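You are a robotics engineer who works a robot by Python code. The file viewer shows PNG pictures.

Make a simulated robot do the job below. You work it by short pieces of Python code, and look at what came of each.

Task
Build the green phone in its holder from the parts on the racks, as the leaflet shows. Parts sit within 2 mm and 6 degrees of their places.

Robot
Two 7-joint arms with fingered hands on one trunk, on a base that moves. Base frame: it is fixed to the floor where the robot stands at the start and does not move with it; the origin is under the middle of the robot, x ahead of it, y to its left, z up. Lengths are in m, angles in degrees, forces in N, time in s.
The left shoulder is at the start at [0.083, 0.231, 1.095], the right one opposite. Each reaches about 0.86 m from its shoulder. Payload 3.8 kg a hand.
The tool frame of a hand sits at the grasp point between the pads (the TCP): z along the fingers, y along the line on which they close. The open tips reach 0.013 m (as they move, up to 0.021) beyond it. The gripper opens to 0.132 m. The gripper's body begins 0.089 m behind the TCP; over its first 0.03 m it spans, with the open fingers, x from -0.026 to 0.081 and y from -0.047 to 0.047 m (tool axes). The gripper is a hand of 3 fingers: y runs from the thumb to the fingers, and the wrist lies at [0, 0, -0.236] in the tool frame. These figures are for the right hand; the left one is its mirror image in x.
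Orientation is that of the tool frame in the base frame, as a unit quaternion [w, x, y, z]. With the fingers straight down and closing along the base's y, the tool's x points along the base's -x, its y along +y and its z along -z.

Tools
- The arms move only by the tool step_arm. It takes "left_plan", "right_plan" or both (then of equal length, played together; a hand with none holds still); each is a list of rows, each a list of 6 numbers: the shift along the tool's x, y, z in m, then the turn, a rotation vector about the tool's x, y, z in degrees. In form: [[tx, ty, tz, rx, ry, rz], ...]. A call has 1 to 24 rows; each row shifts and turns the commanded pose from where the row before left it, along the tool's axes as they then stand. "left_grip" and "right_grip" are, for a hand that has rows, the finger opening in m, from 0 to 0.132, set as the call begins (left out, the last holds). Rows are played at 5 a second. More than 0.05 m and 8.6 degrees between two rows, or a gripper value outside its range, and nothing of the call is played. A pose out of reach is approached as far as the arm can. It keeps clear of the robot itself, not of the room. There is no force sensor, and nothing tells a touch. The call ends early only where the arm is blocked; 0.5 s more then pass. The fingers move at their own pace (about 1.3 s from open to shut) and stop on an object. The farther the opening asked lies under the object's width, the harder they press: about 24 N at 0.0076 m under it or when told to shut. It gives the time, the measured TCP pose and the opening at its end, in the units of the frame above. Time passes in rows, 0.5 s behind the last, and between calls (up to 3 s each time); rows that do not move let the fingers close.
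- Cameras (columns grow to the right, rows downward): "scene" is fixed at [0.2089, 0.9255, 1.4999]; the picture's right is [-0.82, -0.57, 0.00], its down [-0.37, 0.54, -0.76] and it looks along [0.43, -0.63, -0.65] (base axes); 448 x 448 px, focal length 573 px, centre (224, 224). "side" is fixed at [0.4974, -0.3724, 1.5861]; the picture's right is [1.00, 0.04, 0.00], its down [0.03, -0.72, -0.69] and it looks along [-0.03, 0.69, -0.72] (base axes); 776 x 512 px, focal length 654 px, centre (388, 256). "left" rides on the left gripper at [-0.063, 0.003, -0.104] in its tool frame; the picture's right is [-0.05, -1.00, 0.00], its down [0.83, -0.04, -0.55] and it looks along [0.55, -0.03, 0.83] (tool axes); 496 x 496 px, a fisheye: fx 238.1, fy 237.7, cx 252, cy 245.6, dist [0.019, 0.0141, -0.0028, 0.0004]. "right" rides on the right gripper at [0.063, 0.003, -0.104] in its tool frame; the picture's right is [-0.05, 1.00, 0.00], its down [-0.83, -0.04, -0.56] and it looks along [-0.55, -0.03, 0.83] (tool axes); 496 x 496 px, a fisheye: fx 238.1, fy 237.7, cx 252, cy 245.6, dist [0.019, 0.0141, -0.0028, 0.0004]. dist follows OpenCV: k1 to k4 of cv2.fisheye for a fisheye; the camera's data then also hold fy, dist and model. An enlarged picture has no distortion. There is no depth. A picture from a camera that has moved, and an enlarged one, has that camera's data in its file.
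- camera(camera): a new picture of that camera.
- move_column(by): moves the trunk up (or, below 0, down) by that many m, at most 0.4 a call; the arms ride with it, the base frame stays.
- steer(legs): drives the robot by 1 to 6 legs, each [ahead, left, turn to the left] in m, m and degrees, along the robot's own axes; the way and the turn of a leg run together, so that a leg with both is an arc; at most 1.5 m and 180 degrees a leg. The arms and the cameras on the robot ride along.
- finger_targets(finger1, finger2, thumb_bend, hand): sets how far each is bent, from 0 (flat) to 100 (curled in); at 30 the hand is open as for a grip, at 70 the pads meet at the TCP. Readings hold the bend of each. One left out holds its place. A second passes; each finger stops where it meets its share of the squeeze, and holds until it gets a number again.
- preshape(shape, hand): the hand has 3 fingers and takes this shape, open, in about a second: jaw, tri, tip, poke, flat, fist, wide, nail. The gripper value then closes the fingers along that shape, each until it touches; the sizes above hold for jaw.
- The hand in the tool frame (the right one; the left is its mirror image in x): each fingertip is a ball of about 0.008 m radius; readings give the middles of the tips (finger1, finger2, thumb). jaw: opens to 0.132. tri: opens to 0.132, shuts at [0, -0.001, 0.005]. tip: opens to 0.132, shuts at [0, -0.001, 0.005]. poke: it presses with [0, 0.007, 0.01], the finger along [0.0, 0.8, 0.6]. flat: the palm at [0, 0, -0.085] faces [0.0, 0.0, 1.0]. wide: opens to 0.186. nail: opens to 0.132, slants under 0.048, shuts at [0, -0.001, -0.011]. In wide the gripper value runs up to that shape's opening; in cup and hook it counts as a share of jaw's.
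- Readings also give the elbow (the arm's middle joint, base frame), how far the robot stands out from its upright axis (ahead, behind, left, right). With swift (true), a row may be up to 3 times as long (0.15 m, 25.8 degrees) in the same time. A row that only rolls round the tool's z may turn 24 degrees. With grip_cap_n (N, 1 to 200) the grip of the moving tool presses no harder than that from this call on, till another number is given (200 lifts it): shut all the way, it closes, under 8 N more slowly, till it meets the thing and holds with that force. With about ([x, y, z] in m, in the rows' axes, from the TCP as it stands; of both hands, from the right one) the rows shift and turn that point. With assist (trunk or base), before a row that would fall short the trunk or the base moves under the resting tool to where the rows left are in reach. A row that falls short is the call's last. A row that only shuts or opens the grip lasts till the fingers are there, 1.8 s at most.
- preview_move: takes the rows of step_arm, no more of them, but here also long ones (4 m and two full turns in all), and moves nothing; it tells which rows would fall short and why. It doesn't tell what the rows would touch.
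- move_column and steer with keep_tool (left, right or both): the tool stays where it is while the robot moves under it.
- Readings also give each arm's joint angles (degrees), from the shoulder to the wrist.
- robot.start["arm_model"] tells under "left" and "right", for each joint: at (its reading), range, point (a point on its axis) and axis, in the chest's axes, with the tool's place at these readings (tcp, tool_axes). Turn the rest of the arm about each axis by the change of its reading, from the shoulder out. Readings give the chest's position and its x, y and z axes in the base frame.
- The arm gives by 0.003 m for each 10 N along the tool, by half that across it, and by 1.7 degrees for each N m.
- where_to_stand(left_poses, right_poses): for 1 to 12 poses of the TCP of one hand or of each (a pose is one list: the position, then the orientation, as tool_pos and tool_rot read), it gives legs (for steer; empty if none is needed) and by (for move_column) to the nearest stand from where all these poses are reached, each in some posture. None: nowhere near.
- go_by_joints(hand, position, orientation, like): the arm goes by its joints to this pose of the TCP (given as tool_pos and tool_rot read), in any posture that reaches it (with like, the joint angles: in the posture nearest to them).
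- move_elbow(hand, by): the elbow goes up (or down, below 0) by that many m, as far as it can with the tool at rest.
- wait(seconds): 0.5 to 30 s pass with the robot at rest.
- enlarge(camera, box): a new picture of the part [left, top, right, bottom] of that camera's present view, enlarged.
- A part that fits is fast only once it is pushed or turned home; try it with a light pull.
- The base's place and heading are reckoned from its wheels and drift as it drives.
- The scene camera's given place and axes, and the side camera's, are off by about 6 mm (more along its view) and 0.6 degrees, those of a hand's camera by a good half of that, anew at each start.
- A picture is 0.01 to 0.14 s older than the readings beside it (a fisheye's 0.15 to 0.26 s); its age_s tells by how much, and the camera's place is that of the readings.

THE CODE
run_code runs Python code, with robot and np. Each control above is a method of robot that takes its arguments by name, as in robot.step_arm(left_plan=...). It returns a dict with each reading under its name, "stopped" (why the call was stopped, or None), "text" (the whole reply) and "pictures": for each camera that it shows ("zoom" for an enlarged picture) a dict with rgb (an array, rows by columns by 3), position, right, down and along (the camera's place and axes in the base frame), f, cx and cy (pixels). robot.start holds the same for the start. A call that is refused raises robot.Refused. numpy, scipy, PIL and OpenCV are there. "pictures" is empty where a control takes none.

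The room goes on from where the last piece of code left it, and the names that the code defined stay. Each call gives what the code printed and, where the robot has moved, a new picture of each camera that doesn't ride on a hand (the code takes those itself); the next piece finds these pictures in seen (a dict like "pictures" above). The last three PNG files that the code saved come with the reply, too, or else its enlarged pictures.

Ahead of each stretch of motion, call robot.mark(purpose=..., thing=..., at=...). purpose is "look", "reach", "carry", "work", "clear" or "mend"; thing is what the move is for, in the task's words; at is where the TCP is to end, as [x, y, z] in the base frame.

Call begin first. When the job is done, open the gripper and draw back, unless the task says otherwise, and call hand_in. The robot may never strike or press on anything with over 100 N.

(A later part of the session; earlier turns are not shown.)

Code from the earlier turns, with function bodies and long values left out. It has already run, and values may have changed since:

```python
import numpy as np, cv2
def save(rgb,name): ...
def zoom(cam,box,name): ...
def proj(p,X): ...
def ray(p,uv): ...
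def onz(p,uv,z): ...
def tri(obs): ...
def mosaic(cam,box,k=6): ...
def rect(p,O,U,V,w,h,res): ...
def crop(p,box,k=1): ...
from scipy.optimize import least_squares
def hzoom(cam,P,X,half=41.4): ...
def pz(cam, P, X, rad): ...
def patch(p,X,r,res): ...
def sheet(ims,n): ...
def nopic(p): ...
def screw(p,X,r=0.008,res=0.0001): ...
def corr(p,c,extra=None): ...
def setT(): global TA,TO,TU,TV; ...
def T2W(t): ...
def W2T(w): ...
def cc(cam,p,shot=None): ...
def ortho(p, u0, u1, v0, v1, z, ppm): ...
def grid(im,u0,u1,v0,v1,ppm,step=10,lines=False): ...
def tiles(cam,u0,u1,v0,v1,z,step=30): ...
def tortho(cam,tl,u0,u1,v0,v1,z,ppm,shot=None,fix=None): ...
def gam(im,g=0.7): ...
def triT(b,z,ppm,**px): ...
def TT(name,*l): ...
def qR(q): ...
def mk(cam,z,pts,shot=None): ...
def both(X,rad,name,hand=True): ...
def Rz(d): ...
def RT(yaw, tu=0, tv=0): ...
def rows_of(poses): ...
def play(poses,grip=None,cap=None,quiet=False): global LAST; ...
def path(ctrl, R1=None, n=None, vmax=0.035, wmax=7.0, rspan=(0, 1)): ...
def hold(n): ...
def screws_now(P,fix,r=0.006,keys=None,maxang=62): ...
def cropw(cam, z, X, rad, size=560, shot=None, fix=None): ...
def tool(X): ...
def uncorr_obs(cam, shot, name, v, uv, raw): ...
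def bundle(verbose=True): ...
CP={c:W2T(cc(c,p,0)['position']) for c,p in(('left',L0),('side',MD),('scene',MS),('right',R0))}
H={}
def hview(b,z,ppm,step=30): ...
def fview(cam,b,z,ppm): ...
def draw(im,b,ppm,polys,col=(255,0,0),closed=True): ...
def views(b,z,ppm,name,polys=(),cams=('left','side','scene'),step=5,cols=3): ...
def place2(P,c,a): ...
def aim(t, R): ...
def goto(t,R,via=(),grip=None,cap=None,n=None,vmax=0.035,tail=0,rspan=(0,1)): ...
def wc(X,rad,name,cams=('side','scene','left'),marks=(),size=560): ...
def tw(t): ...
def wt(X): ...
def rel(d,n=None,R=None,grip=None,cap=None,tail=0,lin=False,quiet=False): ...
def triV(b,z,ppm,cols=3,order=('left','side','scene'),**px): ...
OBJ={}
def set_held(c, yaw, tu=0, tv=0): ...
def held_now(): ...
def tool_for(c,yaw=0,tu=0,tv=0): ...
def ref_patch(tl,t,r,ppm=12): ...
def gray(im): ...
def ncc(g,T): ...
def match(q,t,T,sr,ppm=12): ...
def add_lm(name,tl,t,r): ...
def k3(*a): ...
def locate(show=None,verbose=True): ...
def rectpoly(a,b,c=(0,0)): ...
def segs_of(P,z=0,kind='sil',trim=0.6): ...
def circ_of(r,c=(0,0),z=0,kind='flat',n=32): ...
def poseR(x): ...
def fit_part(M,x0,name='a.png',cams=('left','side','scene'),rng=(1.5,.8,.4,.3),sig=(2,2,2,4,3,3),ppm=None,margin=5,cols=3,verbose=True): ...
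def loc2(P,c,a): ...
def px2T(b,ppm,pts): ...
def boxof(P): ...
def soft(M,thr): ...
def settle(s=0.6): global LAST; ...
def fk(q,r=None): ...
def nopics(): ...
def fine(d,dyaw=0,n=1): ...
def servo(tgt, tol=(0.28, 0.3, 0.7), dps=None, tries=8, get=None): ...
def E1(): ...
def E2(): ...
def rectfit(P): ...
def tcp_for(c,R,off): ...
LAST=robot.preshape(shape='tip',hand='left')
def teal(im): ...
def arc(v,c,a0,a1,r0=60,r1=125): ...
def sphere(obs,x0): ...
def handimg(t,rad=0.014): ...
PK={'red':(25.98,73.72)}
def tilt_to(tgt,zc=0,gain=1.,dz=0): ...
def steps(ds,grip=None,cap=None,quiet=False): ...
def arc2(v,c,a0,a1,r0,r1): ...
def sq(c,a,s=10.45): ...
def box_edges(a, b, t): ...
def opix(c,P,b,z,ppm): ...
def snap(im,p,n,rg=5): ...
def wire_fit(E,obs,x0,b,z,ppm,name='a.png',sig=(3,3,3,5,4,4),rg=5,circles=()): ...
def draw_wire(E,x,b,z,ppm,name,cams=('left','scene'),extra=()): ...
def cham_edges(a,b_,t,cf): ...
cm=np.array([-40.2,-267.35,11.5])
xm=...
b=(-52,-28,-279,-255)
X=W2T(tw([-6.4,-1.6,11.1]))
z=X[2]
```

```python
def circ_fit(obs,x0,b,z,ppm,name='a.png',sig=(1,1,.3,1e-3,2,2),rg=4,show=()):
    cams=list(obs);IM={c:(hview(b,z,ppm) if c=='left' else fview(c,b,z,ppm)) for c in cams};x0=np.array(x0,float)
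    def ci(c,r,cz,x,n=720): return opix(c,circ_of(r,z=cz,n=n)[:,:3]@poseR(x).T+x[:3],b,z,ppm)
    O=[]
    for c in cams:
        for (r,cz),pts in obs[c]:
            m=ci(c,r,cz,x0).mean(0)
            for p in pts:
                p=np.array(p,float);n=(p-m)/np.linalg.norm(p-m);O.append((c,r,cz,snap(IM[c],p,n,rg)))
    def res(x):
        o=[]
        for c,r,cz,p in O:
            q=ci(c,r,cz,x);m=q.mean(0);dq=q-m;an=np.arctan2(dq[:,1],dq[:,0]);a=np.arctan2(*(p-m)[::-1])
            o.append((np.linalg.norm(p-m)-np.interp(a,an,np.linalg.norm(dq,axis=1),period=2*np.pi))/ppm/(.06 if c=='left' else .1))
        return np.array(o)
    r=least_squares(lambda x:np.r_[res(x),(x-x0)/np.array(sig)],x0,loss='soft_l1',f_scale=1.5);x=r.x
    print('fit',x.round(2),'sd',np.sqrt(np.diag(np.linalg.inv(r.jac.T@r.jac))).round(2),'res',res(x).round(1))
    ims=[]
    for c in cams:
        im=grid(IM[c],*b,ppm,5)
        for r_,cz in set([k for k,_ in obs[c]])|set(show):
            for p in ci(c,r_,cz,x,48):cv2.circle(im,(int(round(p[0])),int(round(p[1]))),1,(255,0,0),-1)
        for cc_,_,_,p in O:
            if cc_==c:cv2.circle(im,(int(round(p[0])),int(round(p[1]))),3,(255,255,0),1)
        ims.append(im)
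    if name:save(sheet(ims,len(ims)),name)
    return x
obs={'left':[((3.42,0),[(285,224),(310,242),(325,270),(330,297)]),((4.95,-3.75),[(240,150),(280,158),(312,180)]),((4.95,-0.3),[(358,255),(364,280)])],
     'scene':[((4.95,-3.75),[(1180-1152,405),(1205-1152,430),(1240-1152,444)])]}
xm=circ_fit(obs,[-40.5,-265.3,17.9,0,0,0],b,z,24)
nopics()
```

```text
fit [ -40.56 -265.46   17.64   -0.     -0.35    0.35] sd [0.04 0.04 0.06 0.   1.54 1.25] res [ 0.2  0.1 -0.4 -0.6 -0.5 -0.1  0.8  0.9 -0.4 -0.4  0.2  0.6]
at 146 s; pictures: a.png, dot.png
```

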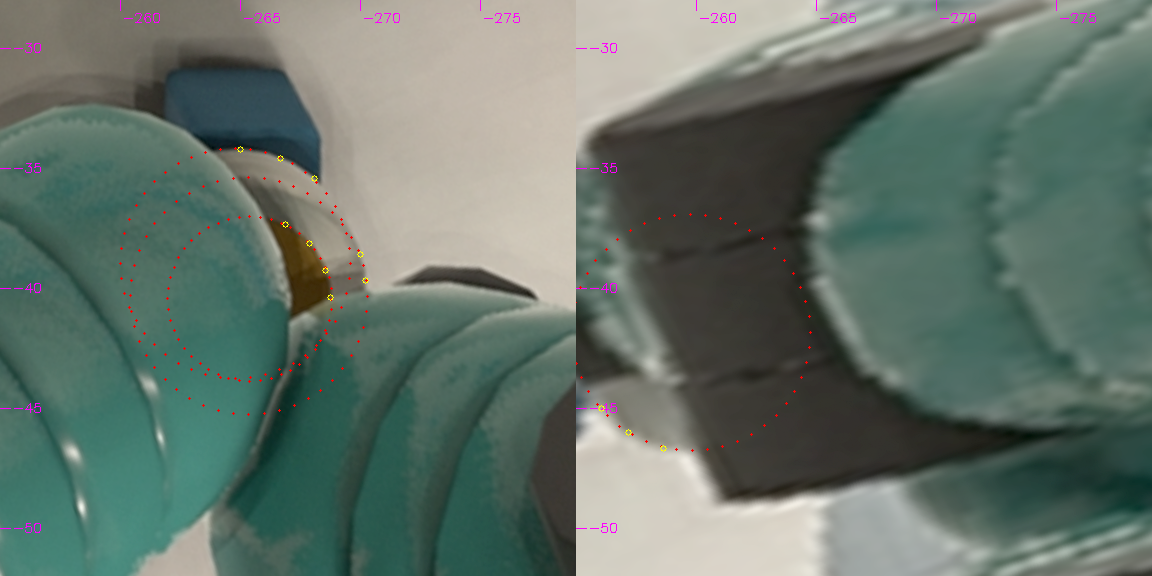

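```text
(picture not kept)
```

```python
set_held([-40.5,-265.44,17.8],0,0,0)
H['dp']=np.array([-0.4,0.4,-1.8]);H['dr']=np.array([0,-0.1,0.2])
tg=np.r_[PK['motor'],23.6];t,R=tool_for(tg,0);print(t.round(2))
robot.mark(purpose='carry',thing='round motor',at=list(T2W(t)))
goto(t,R,via=[(-45,-258,62),(t[0]-4,t[1]-14,66)],vmax=0.03)
settle(0.7);locate()
c,e=held_now();print(c.round(2),e.round(2))
def circ_edges(cs,n=36):
    E={}
    for k,(r,cz) in cs.items():
        P=circ_of(r,z=cz,n=n)[:,:3];E[k]=np.r_[P,P[:1]]
    return E
EM=circ_edges({'t':(3.42,0),'s':(4.95,-.3),'b':(4.95,-3.75)})
b=(15,39,-81,-57);z=17
draw_wire(EM,np.r_[c,e],b,z,24,'a.png',extra=[(sq(PK['motor'],0,10.7),14.05)],cams=('left','side','scene'))
nopics()
```

```text
held at [-7.06 -1.67 11.2 ]
[ 19.83 -69.34  34.76]
t 149.1 n 11 cmdT [ 20.2 -69.7  36.6] err [-0.9  0.7  0.5] [0.02 0.   0.1 ] w 0.0 stopped None
t 149.8 read-cmd [-0.8  0.9  0.4] w 0.0
loc 10/10 B-- M+- S+- S++ S-- M-- uc0 uc1 uc2 uc3 rms 0.5 ex [0.1 0.6 1.5] [-0.03 -0.1   0.08] TCP [ 20.36 -69.48  34.63] -cmd [ 0.12  0.26 -1.93] [ 0.05 -0.09  0.14]
[ 27.62 -68.61  23.47] [-0.06  0.05  0.01]
at 150 s; pictures: scene, side, a.png, dot.png
```

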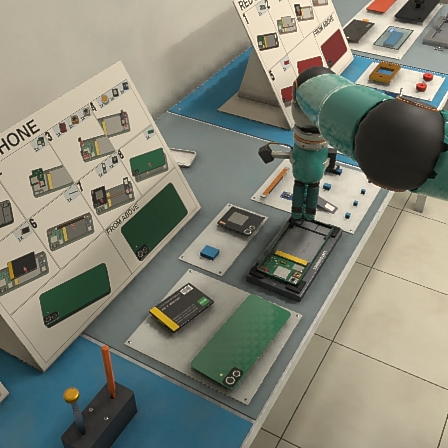

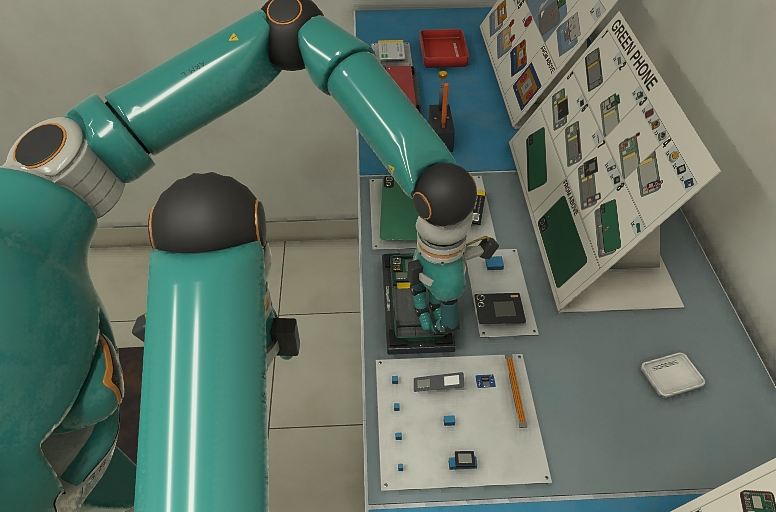

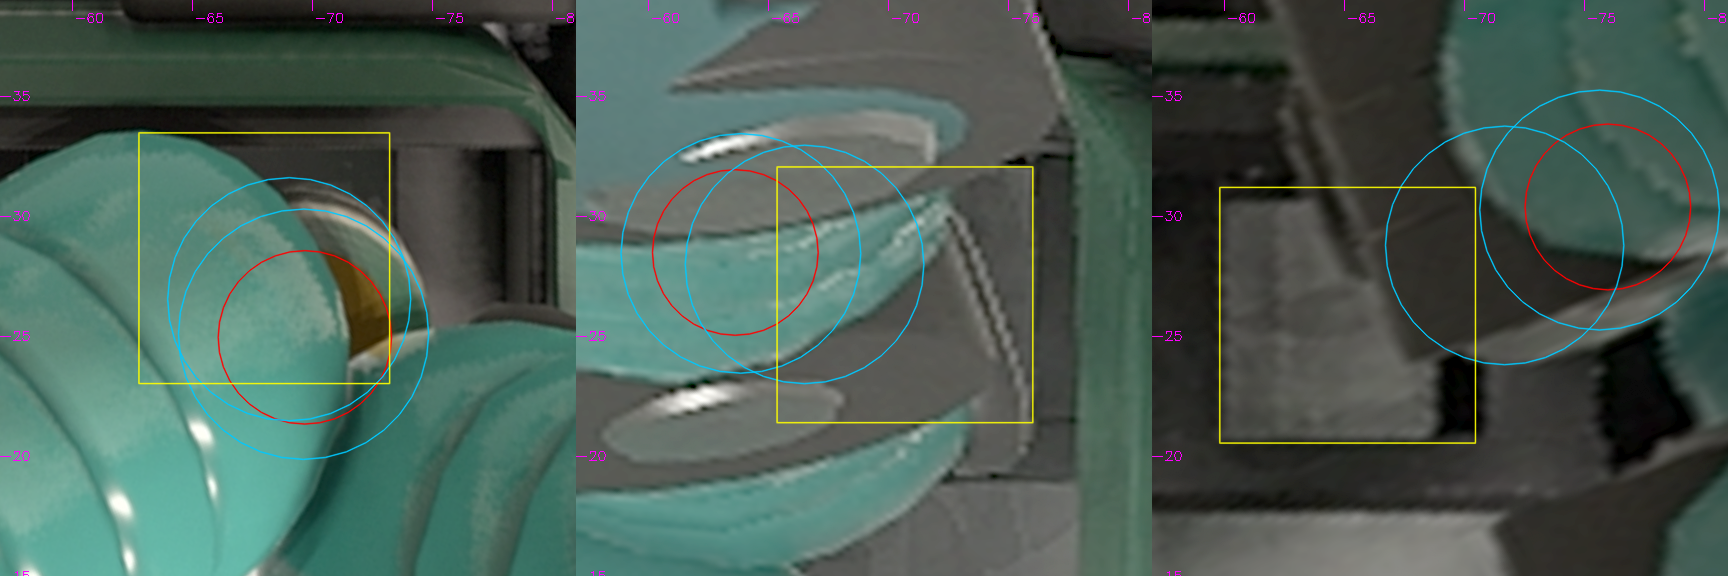

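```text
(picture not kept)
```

```python
ims=views(b,z,24,None) if False else None
ims=[grid(gam(hview(b,z,24) if c_=='left' else fview(c_,b,z,24),.6).copy(),*b,24,5) for c_ in ('left','side','scene')]
save(sheet(ims,3),'a.png');print({k:v.round(1) for k,v in CP.items()})
nopics()
```

```text
{'left': array([ 75.3, -49.1, 138.6]), 'side': array([ -70.6, -637.8,  765.2]), 'scene': array([-251.4,  680.5,  679.7]), 'right': array([-235.4, -310.4,  338.3])}
at 150 s; pictures: a.png, dot.png
```

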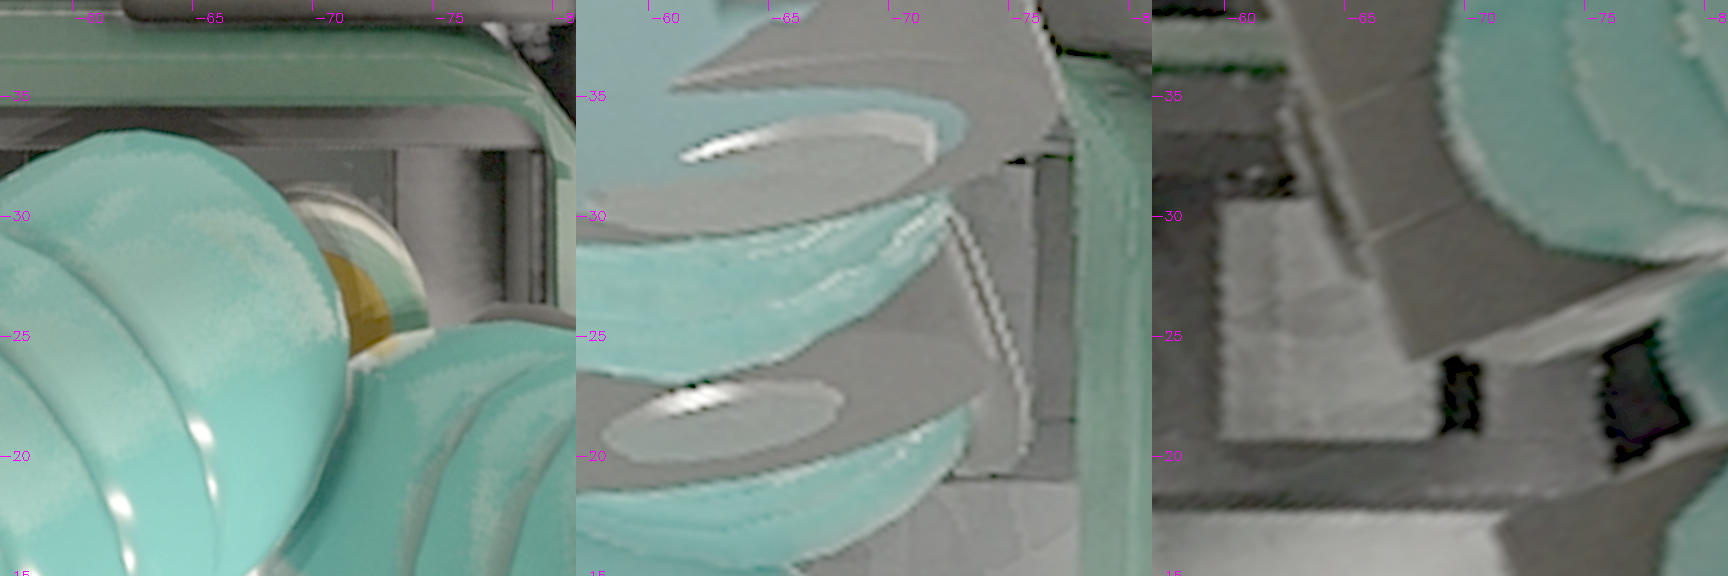

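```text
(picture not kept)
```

```python
def edge_v(b,z,ppm,**px):
    # an edge running along u seen at column px[c] in each orthophoto -> (v,z)
    A=[];y=[]
    for c,x in px.items():
        v=b[3]-x/ppm;s=(CP[c][1]-v)/(CP[c][2]-z);A.append([1,-s]);y.append(v-s*z)
    r,res,_,_=np.linalg.lstsq(np.array(A),np.array(y),rcond=None);return r.round(2),(np.array(A)@r-y).round(2)
def at_u(b,z,ppm,c,y,zz): u=b[1]-y/ppm;return round(u+(CP[c][0]-u)/(CP[c][2]-z)*(zz-z),2)
def at_v(b,z,ppm,c,x,zz): v=b[3]-x/ppm;return round(v+(CP[c][1]-v)/(CP[c][2]-z)*(zz-z),2)
print('-v edge',edge_v(b,z,24,left=398,side=1034-576,scene=1480-1152))
for zz in (14.05,14.2):
    print(zz,'+v edge scene',at_v(b,z,24,'scene',1222-1152,zz),'-u edge scene',at_u(b,z,24,'scene',438,zz),'side',at_u(b,z,24,'side',420,zz),'+u floor edge side',at_u(b,z,24,'side',166,12.35),'scene',at_u(b,z,24,'scene',199,12.35))
obs={'left':[((3.42,0),[(340,255),(365,274),(383,300),(389,325)]),((4.95,-3.75),[(295,184),(335,191),(365,210)]),((4.95,-0.3),[(418,280),(428,315)])],
     'scene':[((4.95,-3.75),[(1510-1152,364)])]}
xm=circ_fit(obs,np.r_[c,0,0,0],b,z,24,sig=(1,1,.2,1e-3,2,2))
nopics()
```

```text
-v edge (array([-74.  ,  14.13]), array([ 0.16, -0.08, -0.08]))
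14.05 +v edge scene -63.21 -u edge scene 21.96 side 21.86 +u floor edge side 32.72 scene 32.69
14.2 +v edge scene -63.04 -u edge scene 21.9 side 21.84 +u floor edge side 32.72 scene 32.69
fit [ 27.67 -68.67  23.64   0.    -0.74   4.55] sd [0.06 0.05 0.12 0.   1.88 1.54] res [ 0.2  0.8 -0.3 -1.6 -2.4 -0.7  1.7  1.7 -0.7 -0.5]
at 150 s; pictures: a.png, dot.png
```

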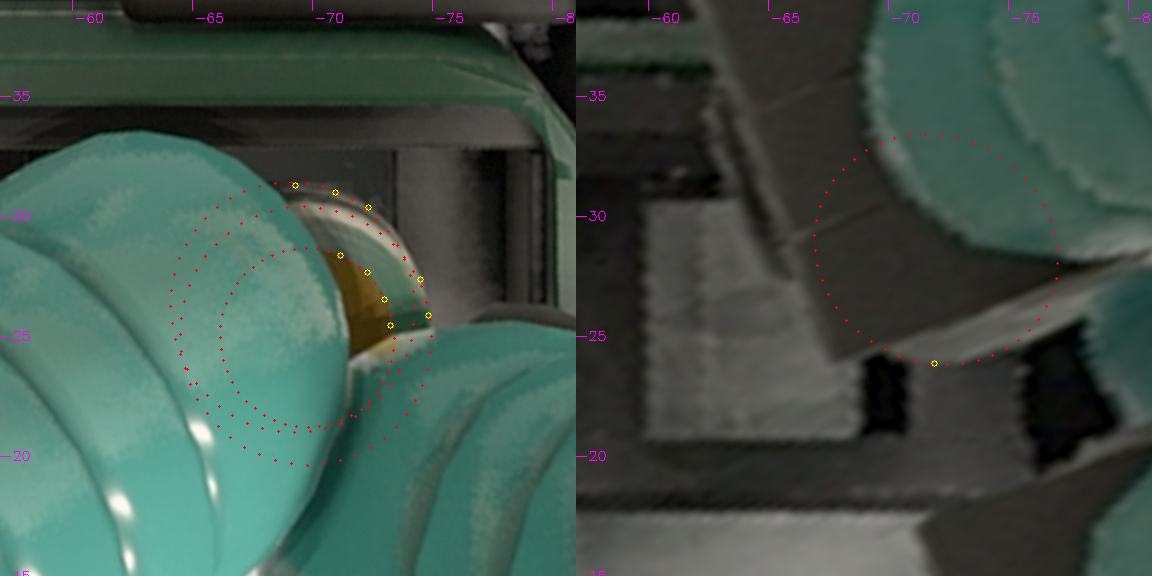

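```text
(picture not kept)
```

```python
PK['motor']=(27.3,-68.57)
robot.mark(purpose='clear',thing='round motor',at=list(H['p']))
play(hold(2),grip=0.008);settle(0.5);locate()
OBJ.clear()
draw_wire(EM,[*PK['motor'],16.35,0,0,0],b,z,24,'a.png',extra=[(sq(PK['motor'],0,10.8),14.1)],cams=('left','side','scene'))
nopics()
```

```text
t 150.9 n 2 cmdT [ 20.2 -69.7  36.6] err [-0.8  0.8  0.5] [0.02 0.   0.1 ] w 0.0078 stopped None
t 151.4 read-cmd [-0.8  0.8  0.4] w 0.0081
loc 10/10 B-- M+- S+- S++ H- M-- uc0 uc1 uc2 uc3 rms 0.5 ex [0.1 0.6 1.6] [-0.01 -0.11  0.09] TCP [ 20.32 -69.58  34.65] -cmd [ 0.08  0.16 -1.91] [ 0.05 -0.11  0.13]
at 151 s; pictures: scene, side, a.png, dot.png
```

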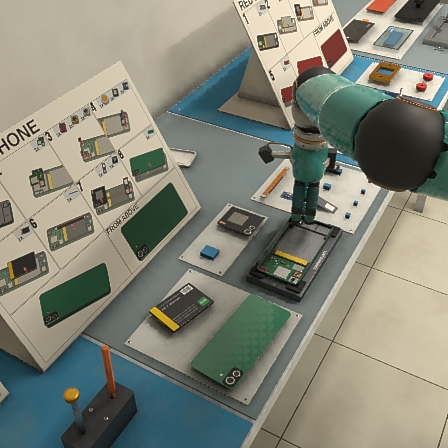

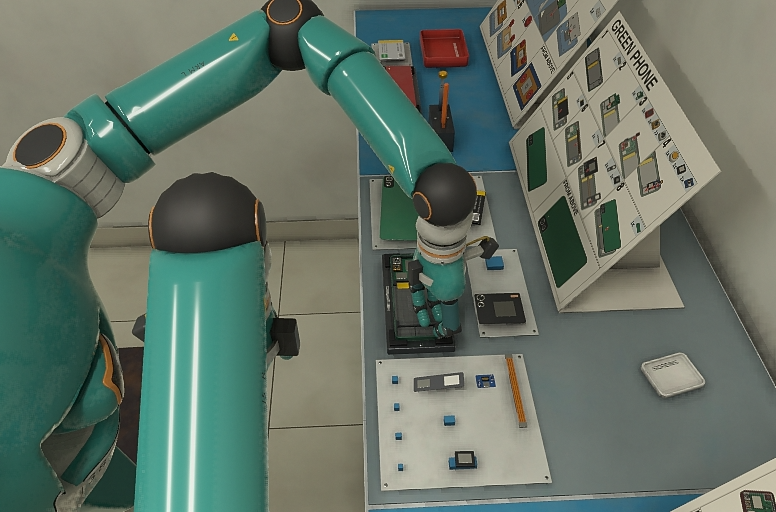

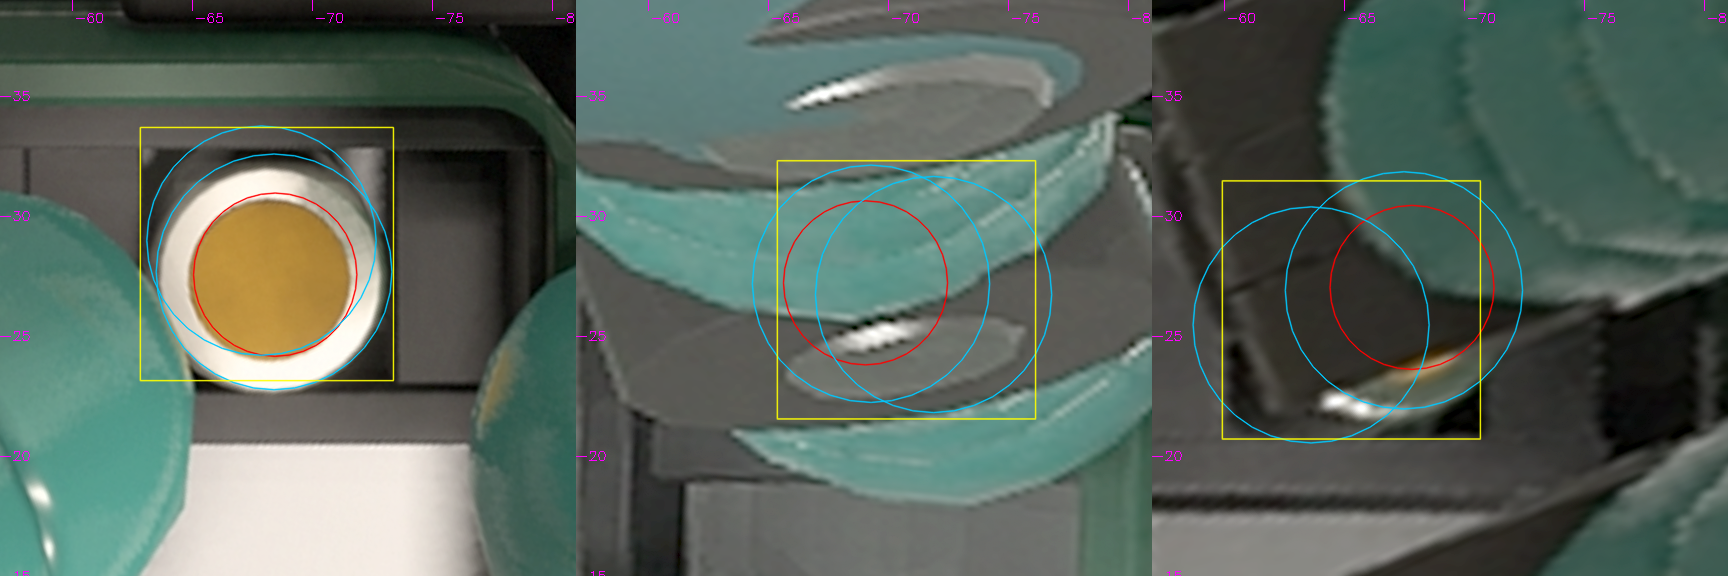

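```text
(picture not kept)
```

```python
ims=views((22,56,-281,-247),12.6,20,'a.png',cams=('side','scene'),cols=2)
bb=(-38,-4,-86,-52)
ims=[grid(gam(hview(bb,14.7,17) if c_=='left' else fview(c_,bb,14.7,17),.7).copy(),*bb,17,5) for c_ in ('left','side','scene')]
save(sheet(ims,3),'b.png')
nopics()
```

```text
at 151 s; pictures: a.png, b.png, dot.png
```

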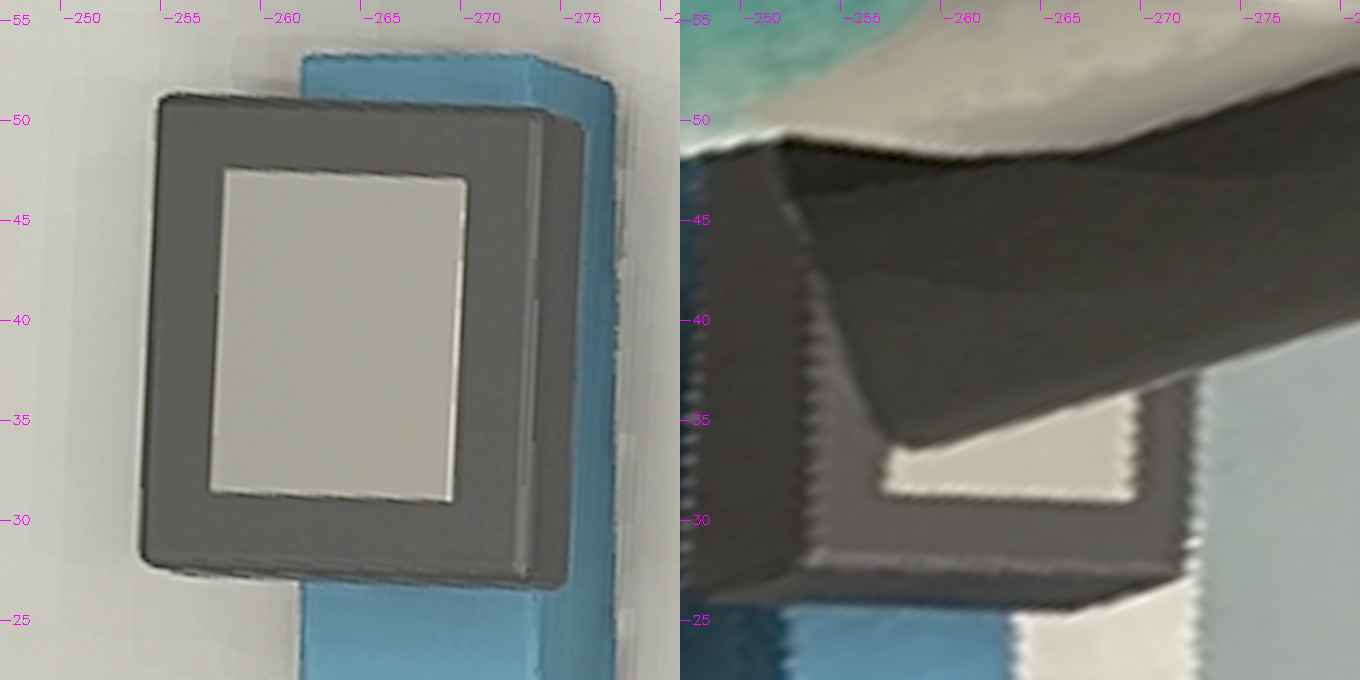

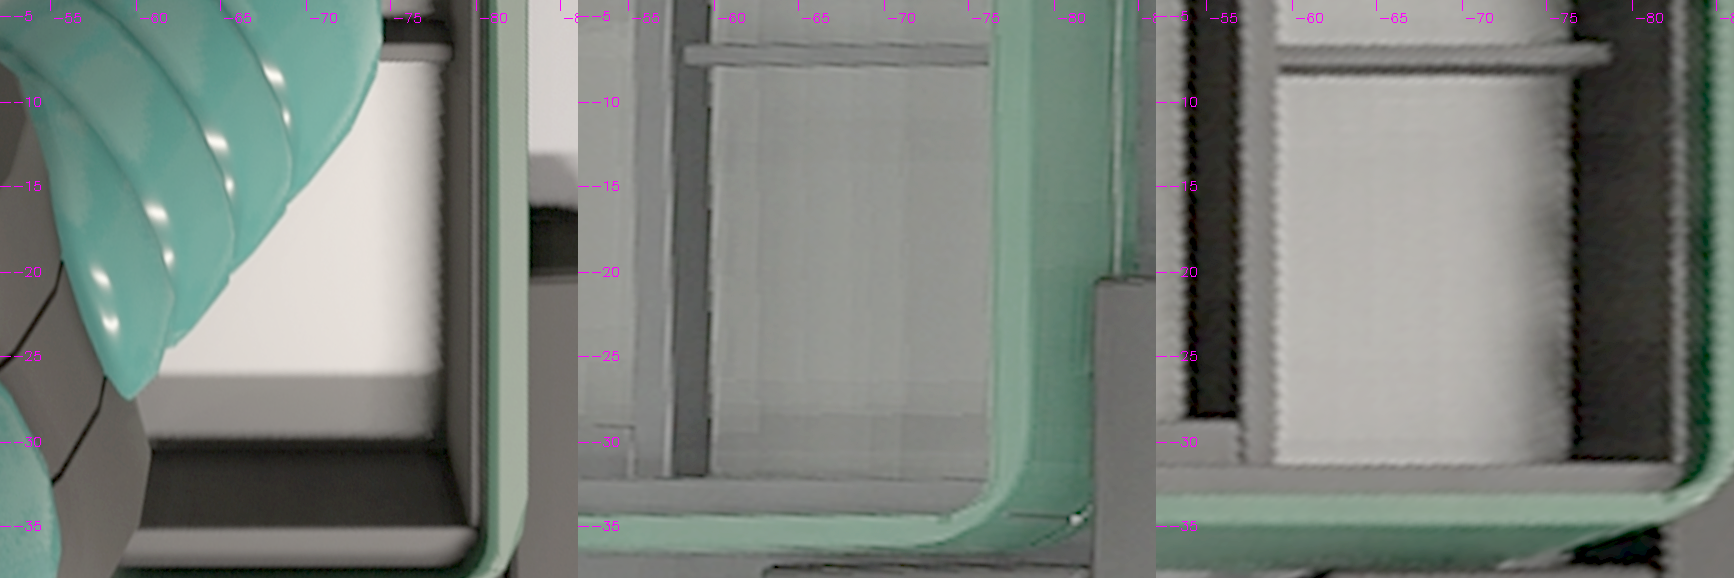

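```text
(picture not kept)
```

```python
H['dp']=np.array([-0.2,0.0,-1.6]);H['dr']=np.array([0,0.0,0.25])
cp_=np.array([39.2,-263.9,12.45]);ap=-2.2
Rp=RT(ap);tp=tcp_for(cp_,Rp,[0,-1.7,11.4]);print(tp.round(2))
robot.mark(purpose='reach',thing='black speaker',at=list(T2W(tp)))
goto(tp+[0,0,4.5],Rp,via=[(21,-72,68),(tp[0],tp[1]+15,70)],vmax=0.036,grip=0.014)
settle(0.7);locate()
SPK=rectpoly(23.6,19.7);MSPK=np.r_[segs_of(rectpoly(16.3,12.2),kind='flat'),segs_of(SPK,z=-.4)]
xp=fit_part(MSPK,[*cp_,ap,0,0],name='a.png',sig=(1,1,.2,2,.3,.3),rng=(.8,.4,.3))
print('part in tool',wt(T2W(xp[:3])),LAST['left_fingertips'])
nopics()
```

```text
[  39.27 -262.2    23.85]
t 153.6 n 9 cmdT [  39.5 -262.2   30. ] err [ 1.9  0.2 -1.3] [ 0.   -0.11  0.06] w 0.0135 stopped None
t 154.3 read-cmd [ 1.7  0.2 -1. ] w 0.0135
loc 3/3 S++ S-- S-+ rms 0.5 ex [ 1.5 -0.6  1.9] [ 0.   -0.1   0.07] TCP [  39.7  -262.62   27.04] -cmd [ 0.23 -0.42 -2.91] [-0.23 -0.28  0.04]
fit [  39.12 -263.85   12.5    -2.47   -0.11   -1.15] ['left 97/107', 'side 22/35', 'scene 15/29']
part in tool [ 0.6 -1.2 14.5] [[-0.0125, 0.0149, 0.0054], [0.0121, 0.0149, 0.0055], [0.0, -0.016, 0.0045]]
at 154 s; pictures: scene, side, a.png, dot.png
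```

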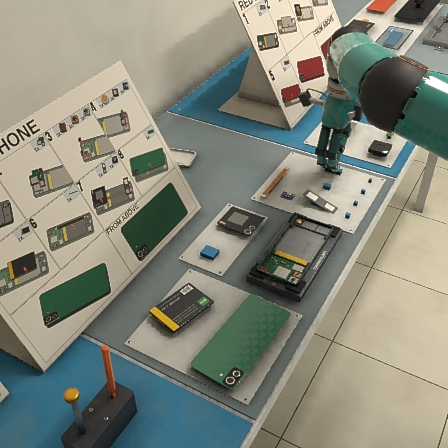

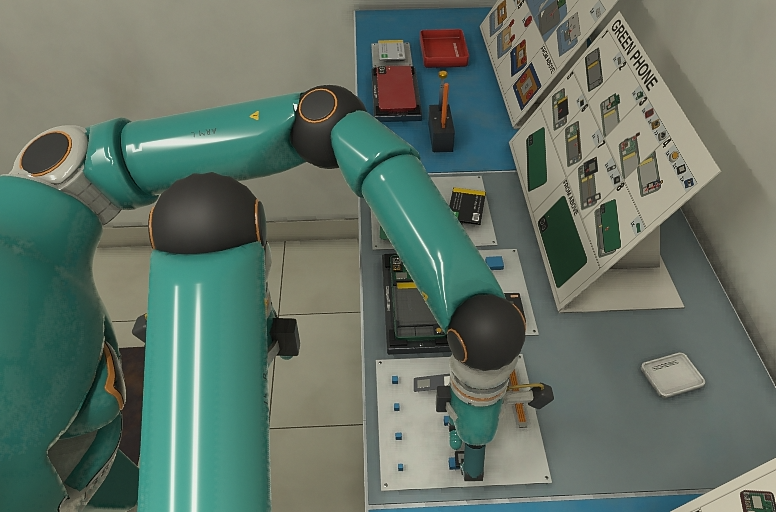

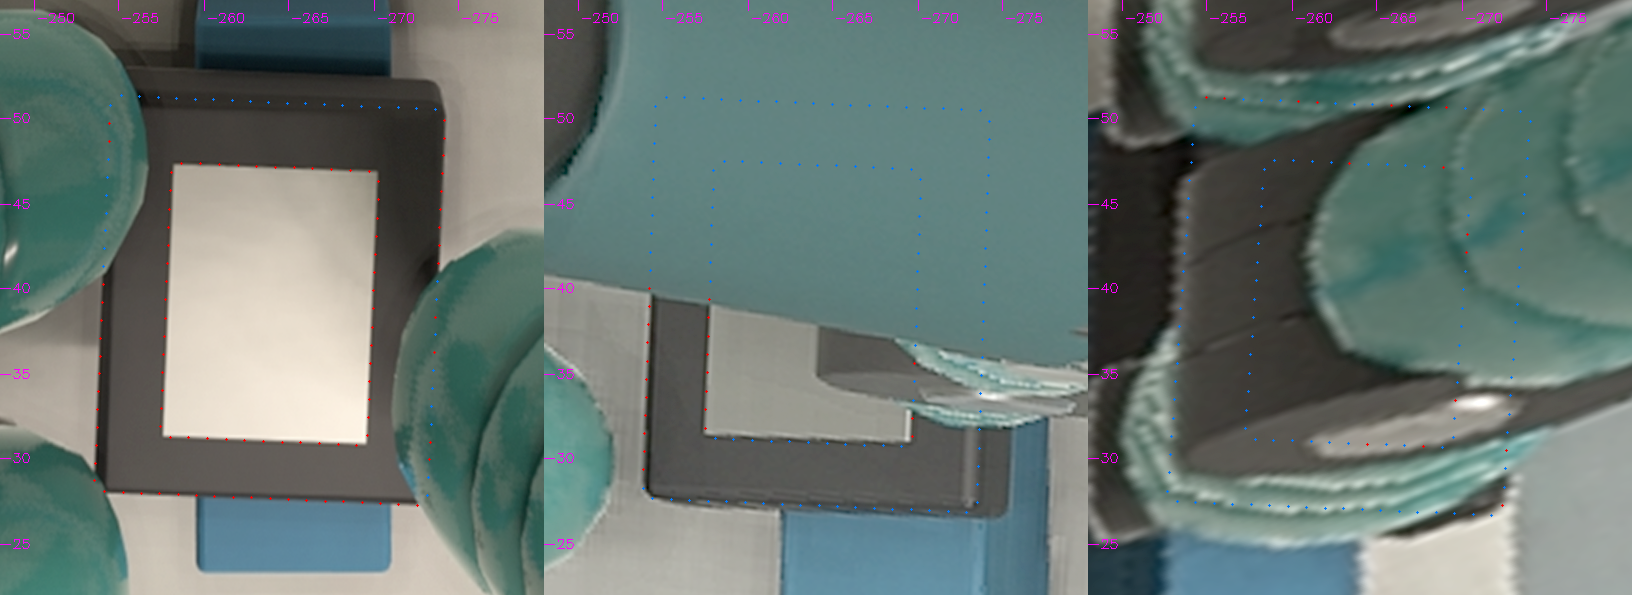

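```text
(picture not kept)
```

```python
rel((-0.3,0.2,-3.9),n=3)
settle(0.7);locate()
print('part in tool',wt(T2W([39.2,-263.85,12.47])))
b=(23,55,-280,-248);z=12.47
ims=views(b,z,18,'a.png',polys=[place2(SPK,(39.2,-263.85),-2.3)],cams=('left','scene'),cols=2)
nopics()
```

```text
t 155.1 n 3 cmdT [  39.2 -262.    26.1] err [ 1.  -0.5  1.2] [-0.11 -0.12  0.06] w 0.0135 stopped None
t 155.8 read-cmd [ 0.9 -0.6  1.2] w 0.0135
loc 3/3 S++ S-- S-+ rms 0.2 ex [ 0.6 -0.5  2. ] [ 0.01 -0.02  0.02] TCP [  39.84 -262.6    23.78] -cmd [ 0.67 -0.6  -2.27] [-0.16 -0.22  0.05]
part in tool [ 0.6 -1.2 11.3]
at 156 s; pictures: scene, side, a.png, dot.png
```

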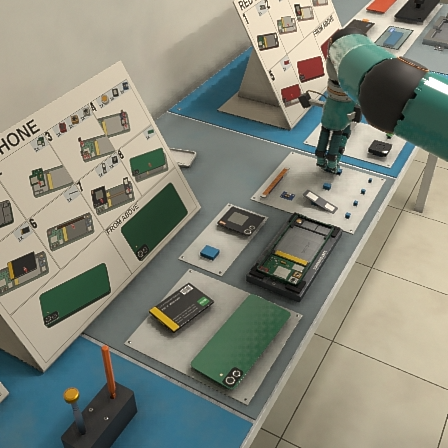

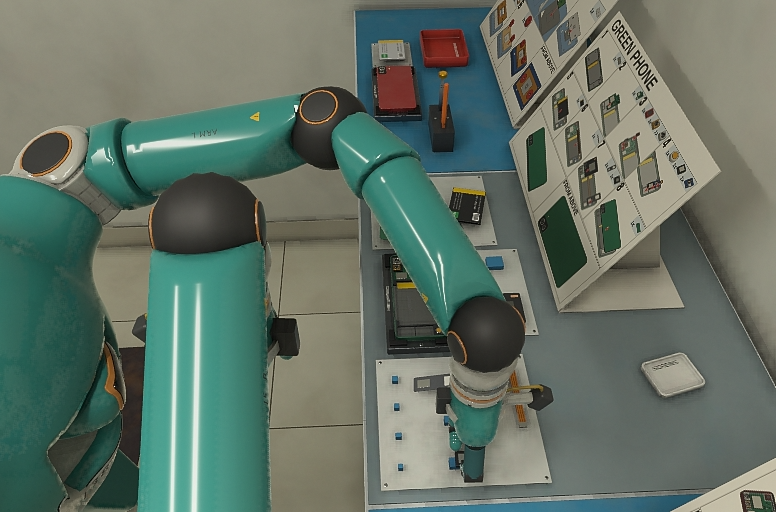

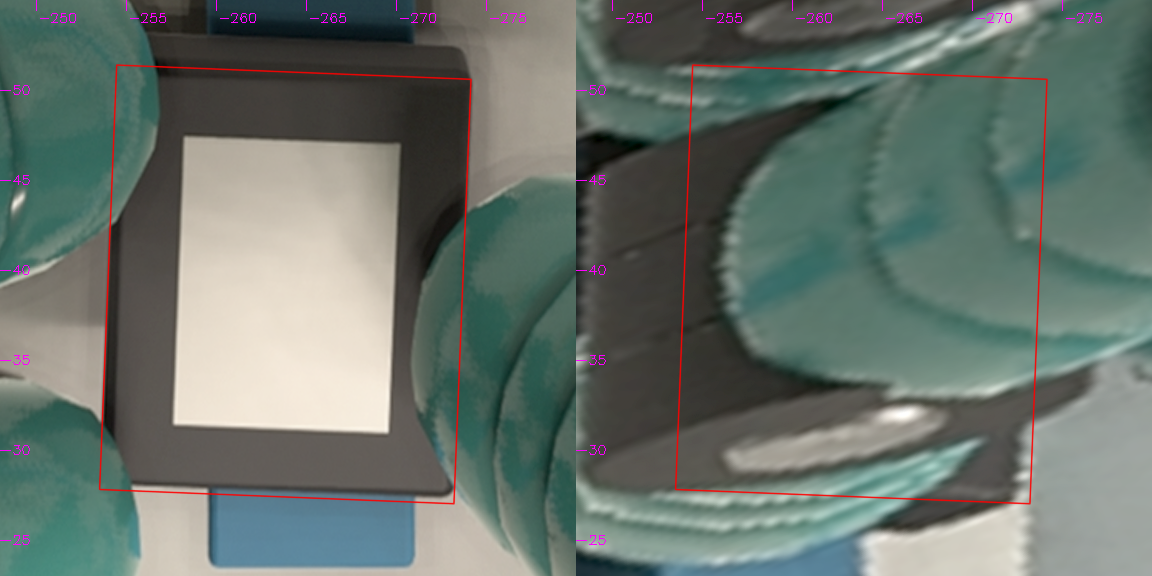

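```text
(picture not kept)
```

```python
play(hold(1),grip=0.0,cap=5);print(LAST['left_fingertips'])
if LAST['left_width']>0.002:
    robot.mark(purpose='carry',thing='black speaker',at=list(T2W([-20,-66,34])))
    steps([(0,0,1.5),(0,0,3),(0,0,4.5)])
settle(0.6);locate();print(LAST['left_fingertips'])
X=W2T(tw([0.6,-2.7,11.3]));print(X)
b=(23,55,-281,-249);z=X[2]
ims=views(b,z,18,'a.png',polys=[place2(SPK,X[:2],-2.2)],cams=('left','side','scene'),cols=3)
nopics()
```

```text
t 156.7 n 1 cmdT [  39.2 -262.    26.1] err [ 1.3 -0.   2. ] [-0.11 -0.12  0.06] w 0.0 stopped None
[[-0.0121, 0.0093, 0.0063], [0.0123, 0.0083, 0.0061], [0.0, -0.0103, 0.0046]]
t 157.3 read-cmd [0.9 1.5 1.5] w 0.0014
loc 3/3 S++ S-- S-+ rms 0.1 ex [ 0.2 -0.9  1.6] [ 0.06 -0.04  0.09] TCP [  39.84 -262.7    24.83] -cmd [ 0.68 -0.7  -1.22] [-0.18 -0.24  0.07]
[[-0.0124, 0.0087, 0.005], [0.0117, 0.009, 0.0059], [-0.0001, -0.01, 0.0043]]
[  39.1782 -265.4105   13.5315]
at 157 s; pictures: scene, side, a.png, dot.png
```

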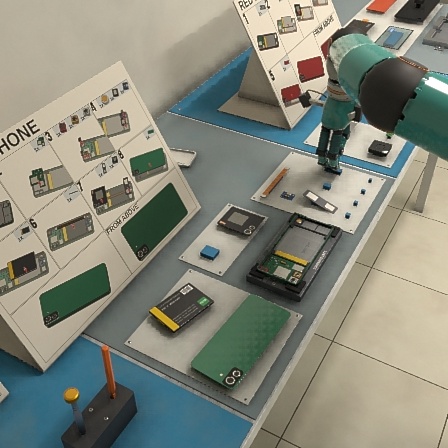

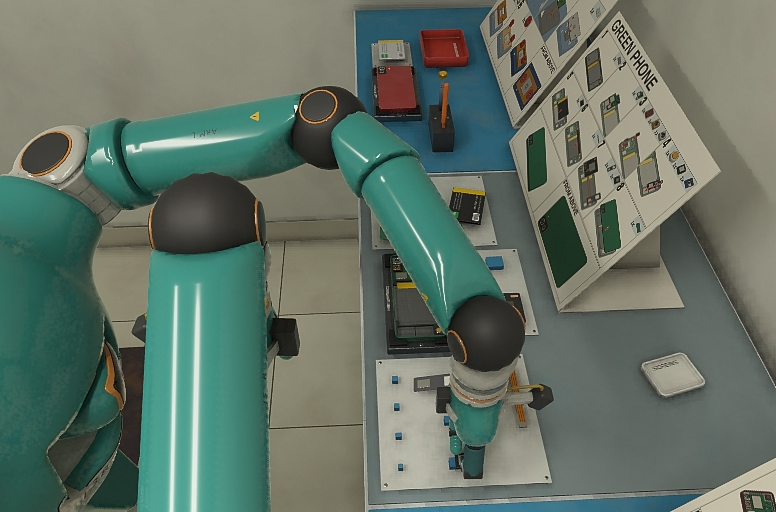

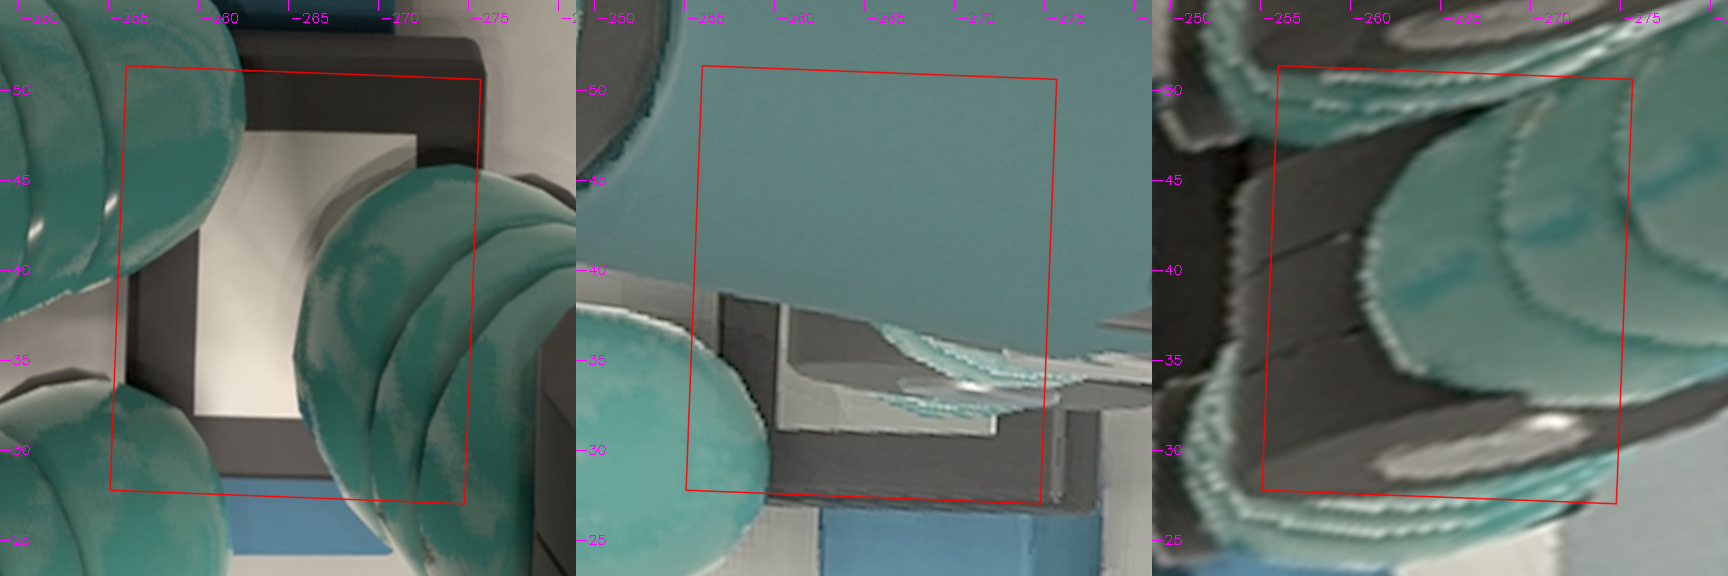

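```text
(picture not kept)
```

```python
robot.mark(purpose='carry',thing='black speaker',at=list(T2W([-20,-66,34])))
steps([(0,0,1.5),(0,0,3),(0,0,4.5)])
settle(0.6);locate();print(LAST['left_fingertips'])
X=W2T(tw([0.6,-3.1,12.0]));print(X)
z=X[2]
ims=views(b,z,18,'a.png',polys=[place2(SPK,X[:2],-1.5)],cams=('left','side','scene'),cols=3)
nopics()
```

```text
t 158.2 n 3 cmdT [  39.2 -262.    35. ] err [ 0.3 -0.5  0.4] [-0.11 -0.12  0.06] w 0.0016 stopped None
t 158.8 read-cmd [ 0.5 -0.4  0.3] w 0.0016
loc 3/3 S++ S-- S-+ rms 0.2 ex [1.7 0.5 0.4] [ 0.03 -0.08  0.07] TCP [  40.19 -263.46   32.57] -cmd [ 1.03 -1.46 -2.48] [-0.18 -0.23  0.06]
[[-0.0124, 0.0087, 0.005], [0.0117, 0.009, 0.0059], [0.0002, -0.0097, 0.0046]]
[  39.5136 -266.5714   20.5811]
at 159 s; pictures: scene, side, a.png, dot.png
```

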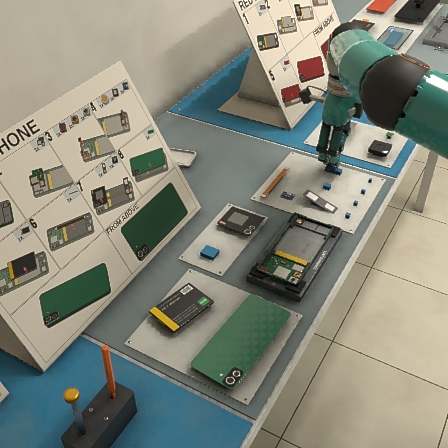

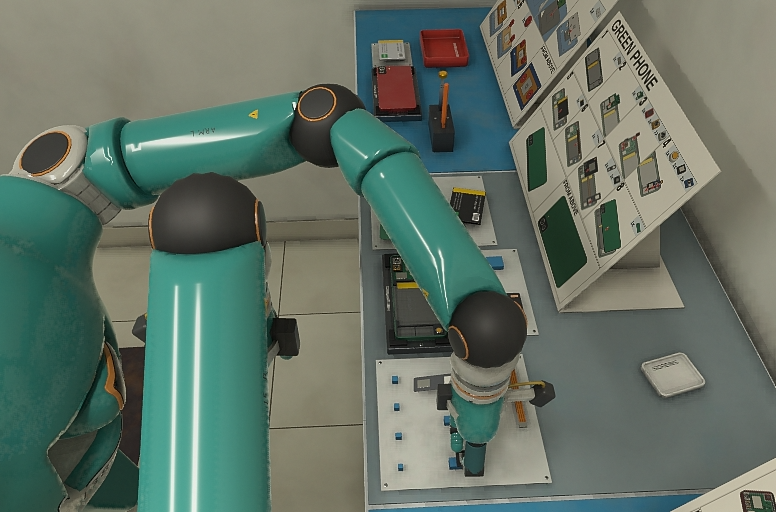

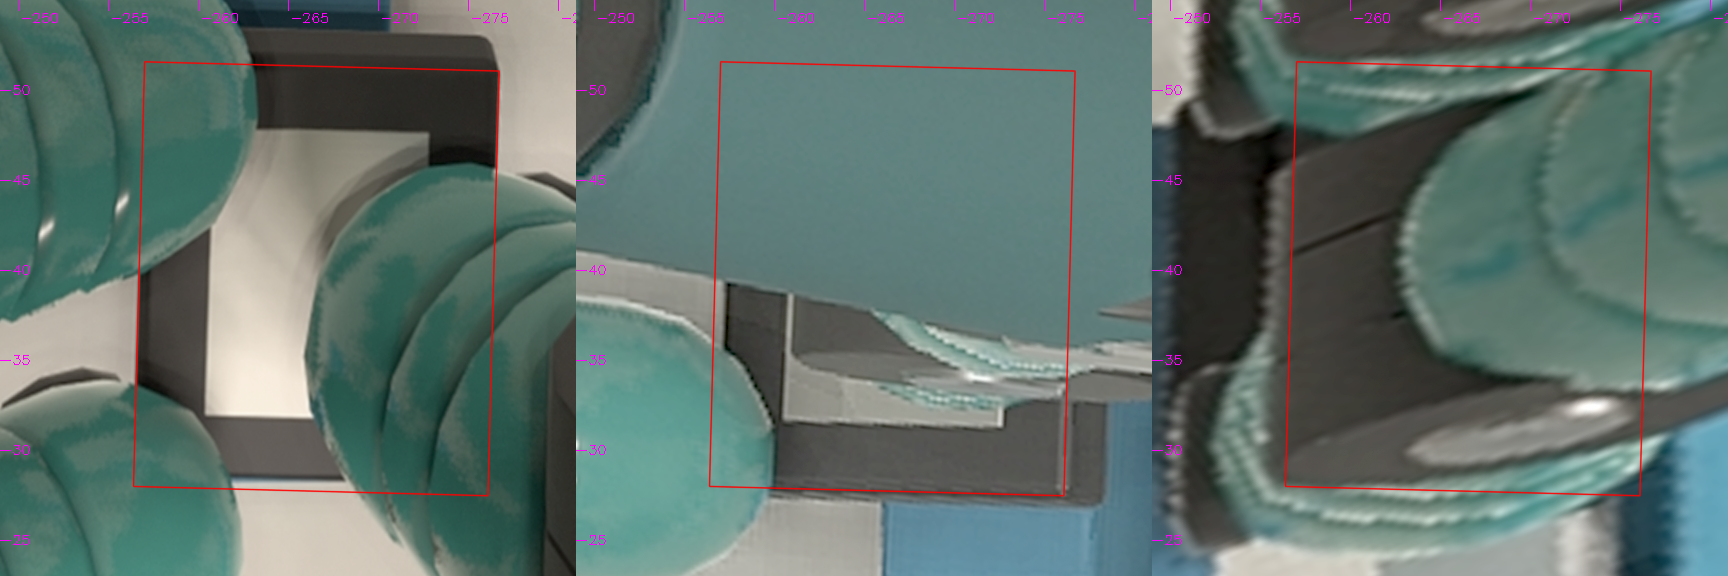

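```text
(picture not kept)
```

```python
def plus_rect(E,pre,a,b_,zz,c=(0,0)):
    for k,v in box_edges(a,b_,1).items():
        if k[0]=='t':E['t'+pre+k[1:]]=v+[c[0],c[1],zz]
    return E
EP=plus_rect(cham_edges(23.4,19.6,4.9,0.45),'g',16.15,12.1,0.05)
o_=576
obs={'left':[('tg+u',(280,129)),('tg+u',(410,132)),('tg-u',(220,415)),('tg-u',(295,417)),('tg+v',(209,250)),('tg+v',(206,400)),('tg-v',(429,148)),('b+u',(270,29)),('b+u',(470,36)),('s-v',(497,90)),('s-v',(496,150)),('s-u',(250,478)),('s-u',(325,480))],
 'side':[('tg-u',(800-o_,421)),('tg-u',(990-o_,427)),('tg+v',(787-o_,310)),('tg+v',(784-o_,400)),('tg-v',(1004-o_,415)),('b-v',(1105-o_,430)),('b-v',(1103-o_,480)),('s+v',(725-o_,310))]}
xp=wire_fit(EP,obs,[39.6,-266.6,20.5,-1.5,0,0],b,z,18,rg=3,sig=(1,1,1,3,3,3))
nopics()
```

```text
fit [  39.57 -266.64   20.19   -1.94   -0.11    0.63] sd [0.05 0.03 0.11 0.24 0.74 0.41] res [-1.3  0.2  1.   1.6  0.3  0.4 -1.2  0.1  0.1  0.4  0.2 -2.2  0.  -0.2  0.   0.2 -0.   1.6 -2.4 -1.9  0.7]
at 159 s; pictures: a.png, dot.png
```

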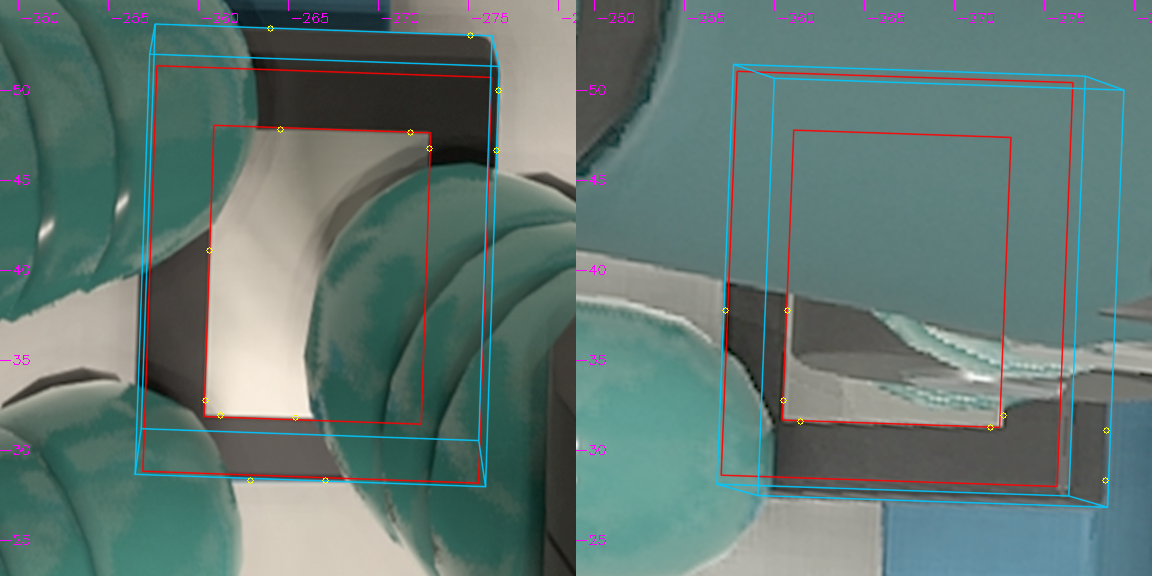

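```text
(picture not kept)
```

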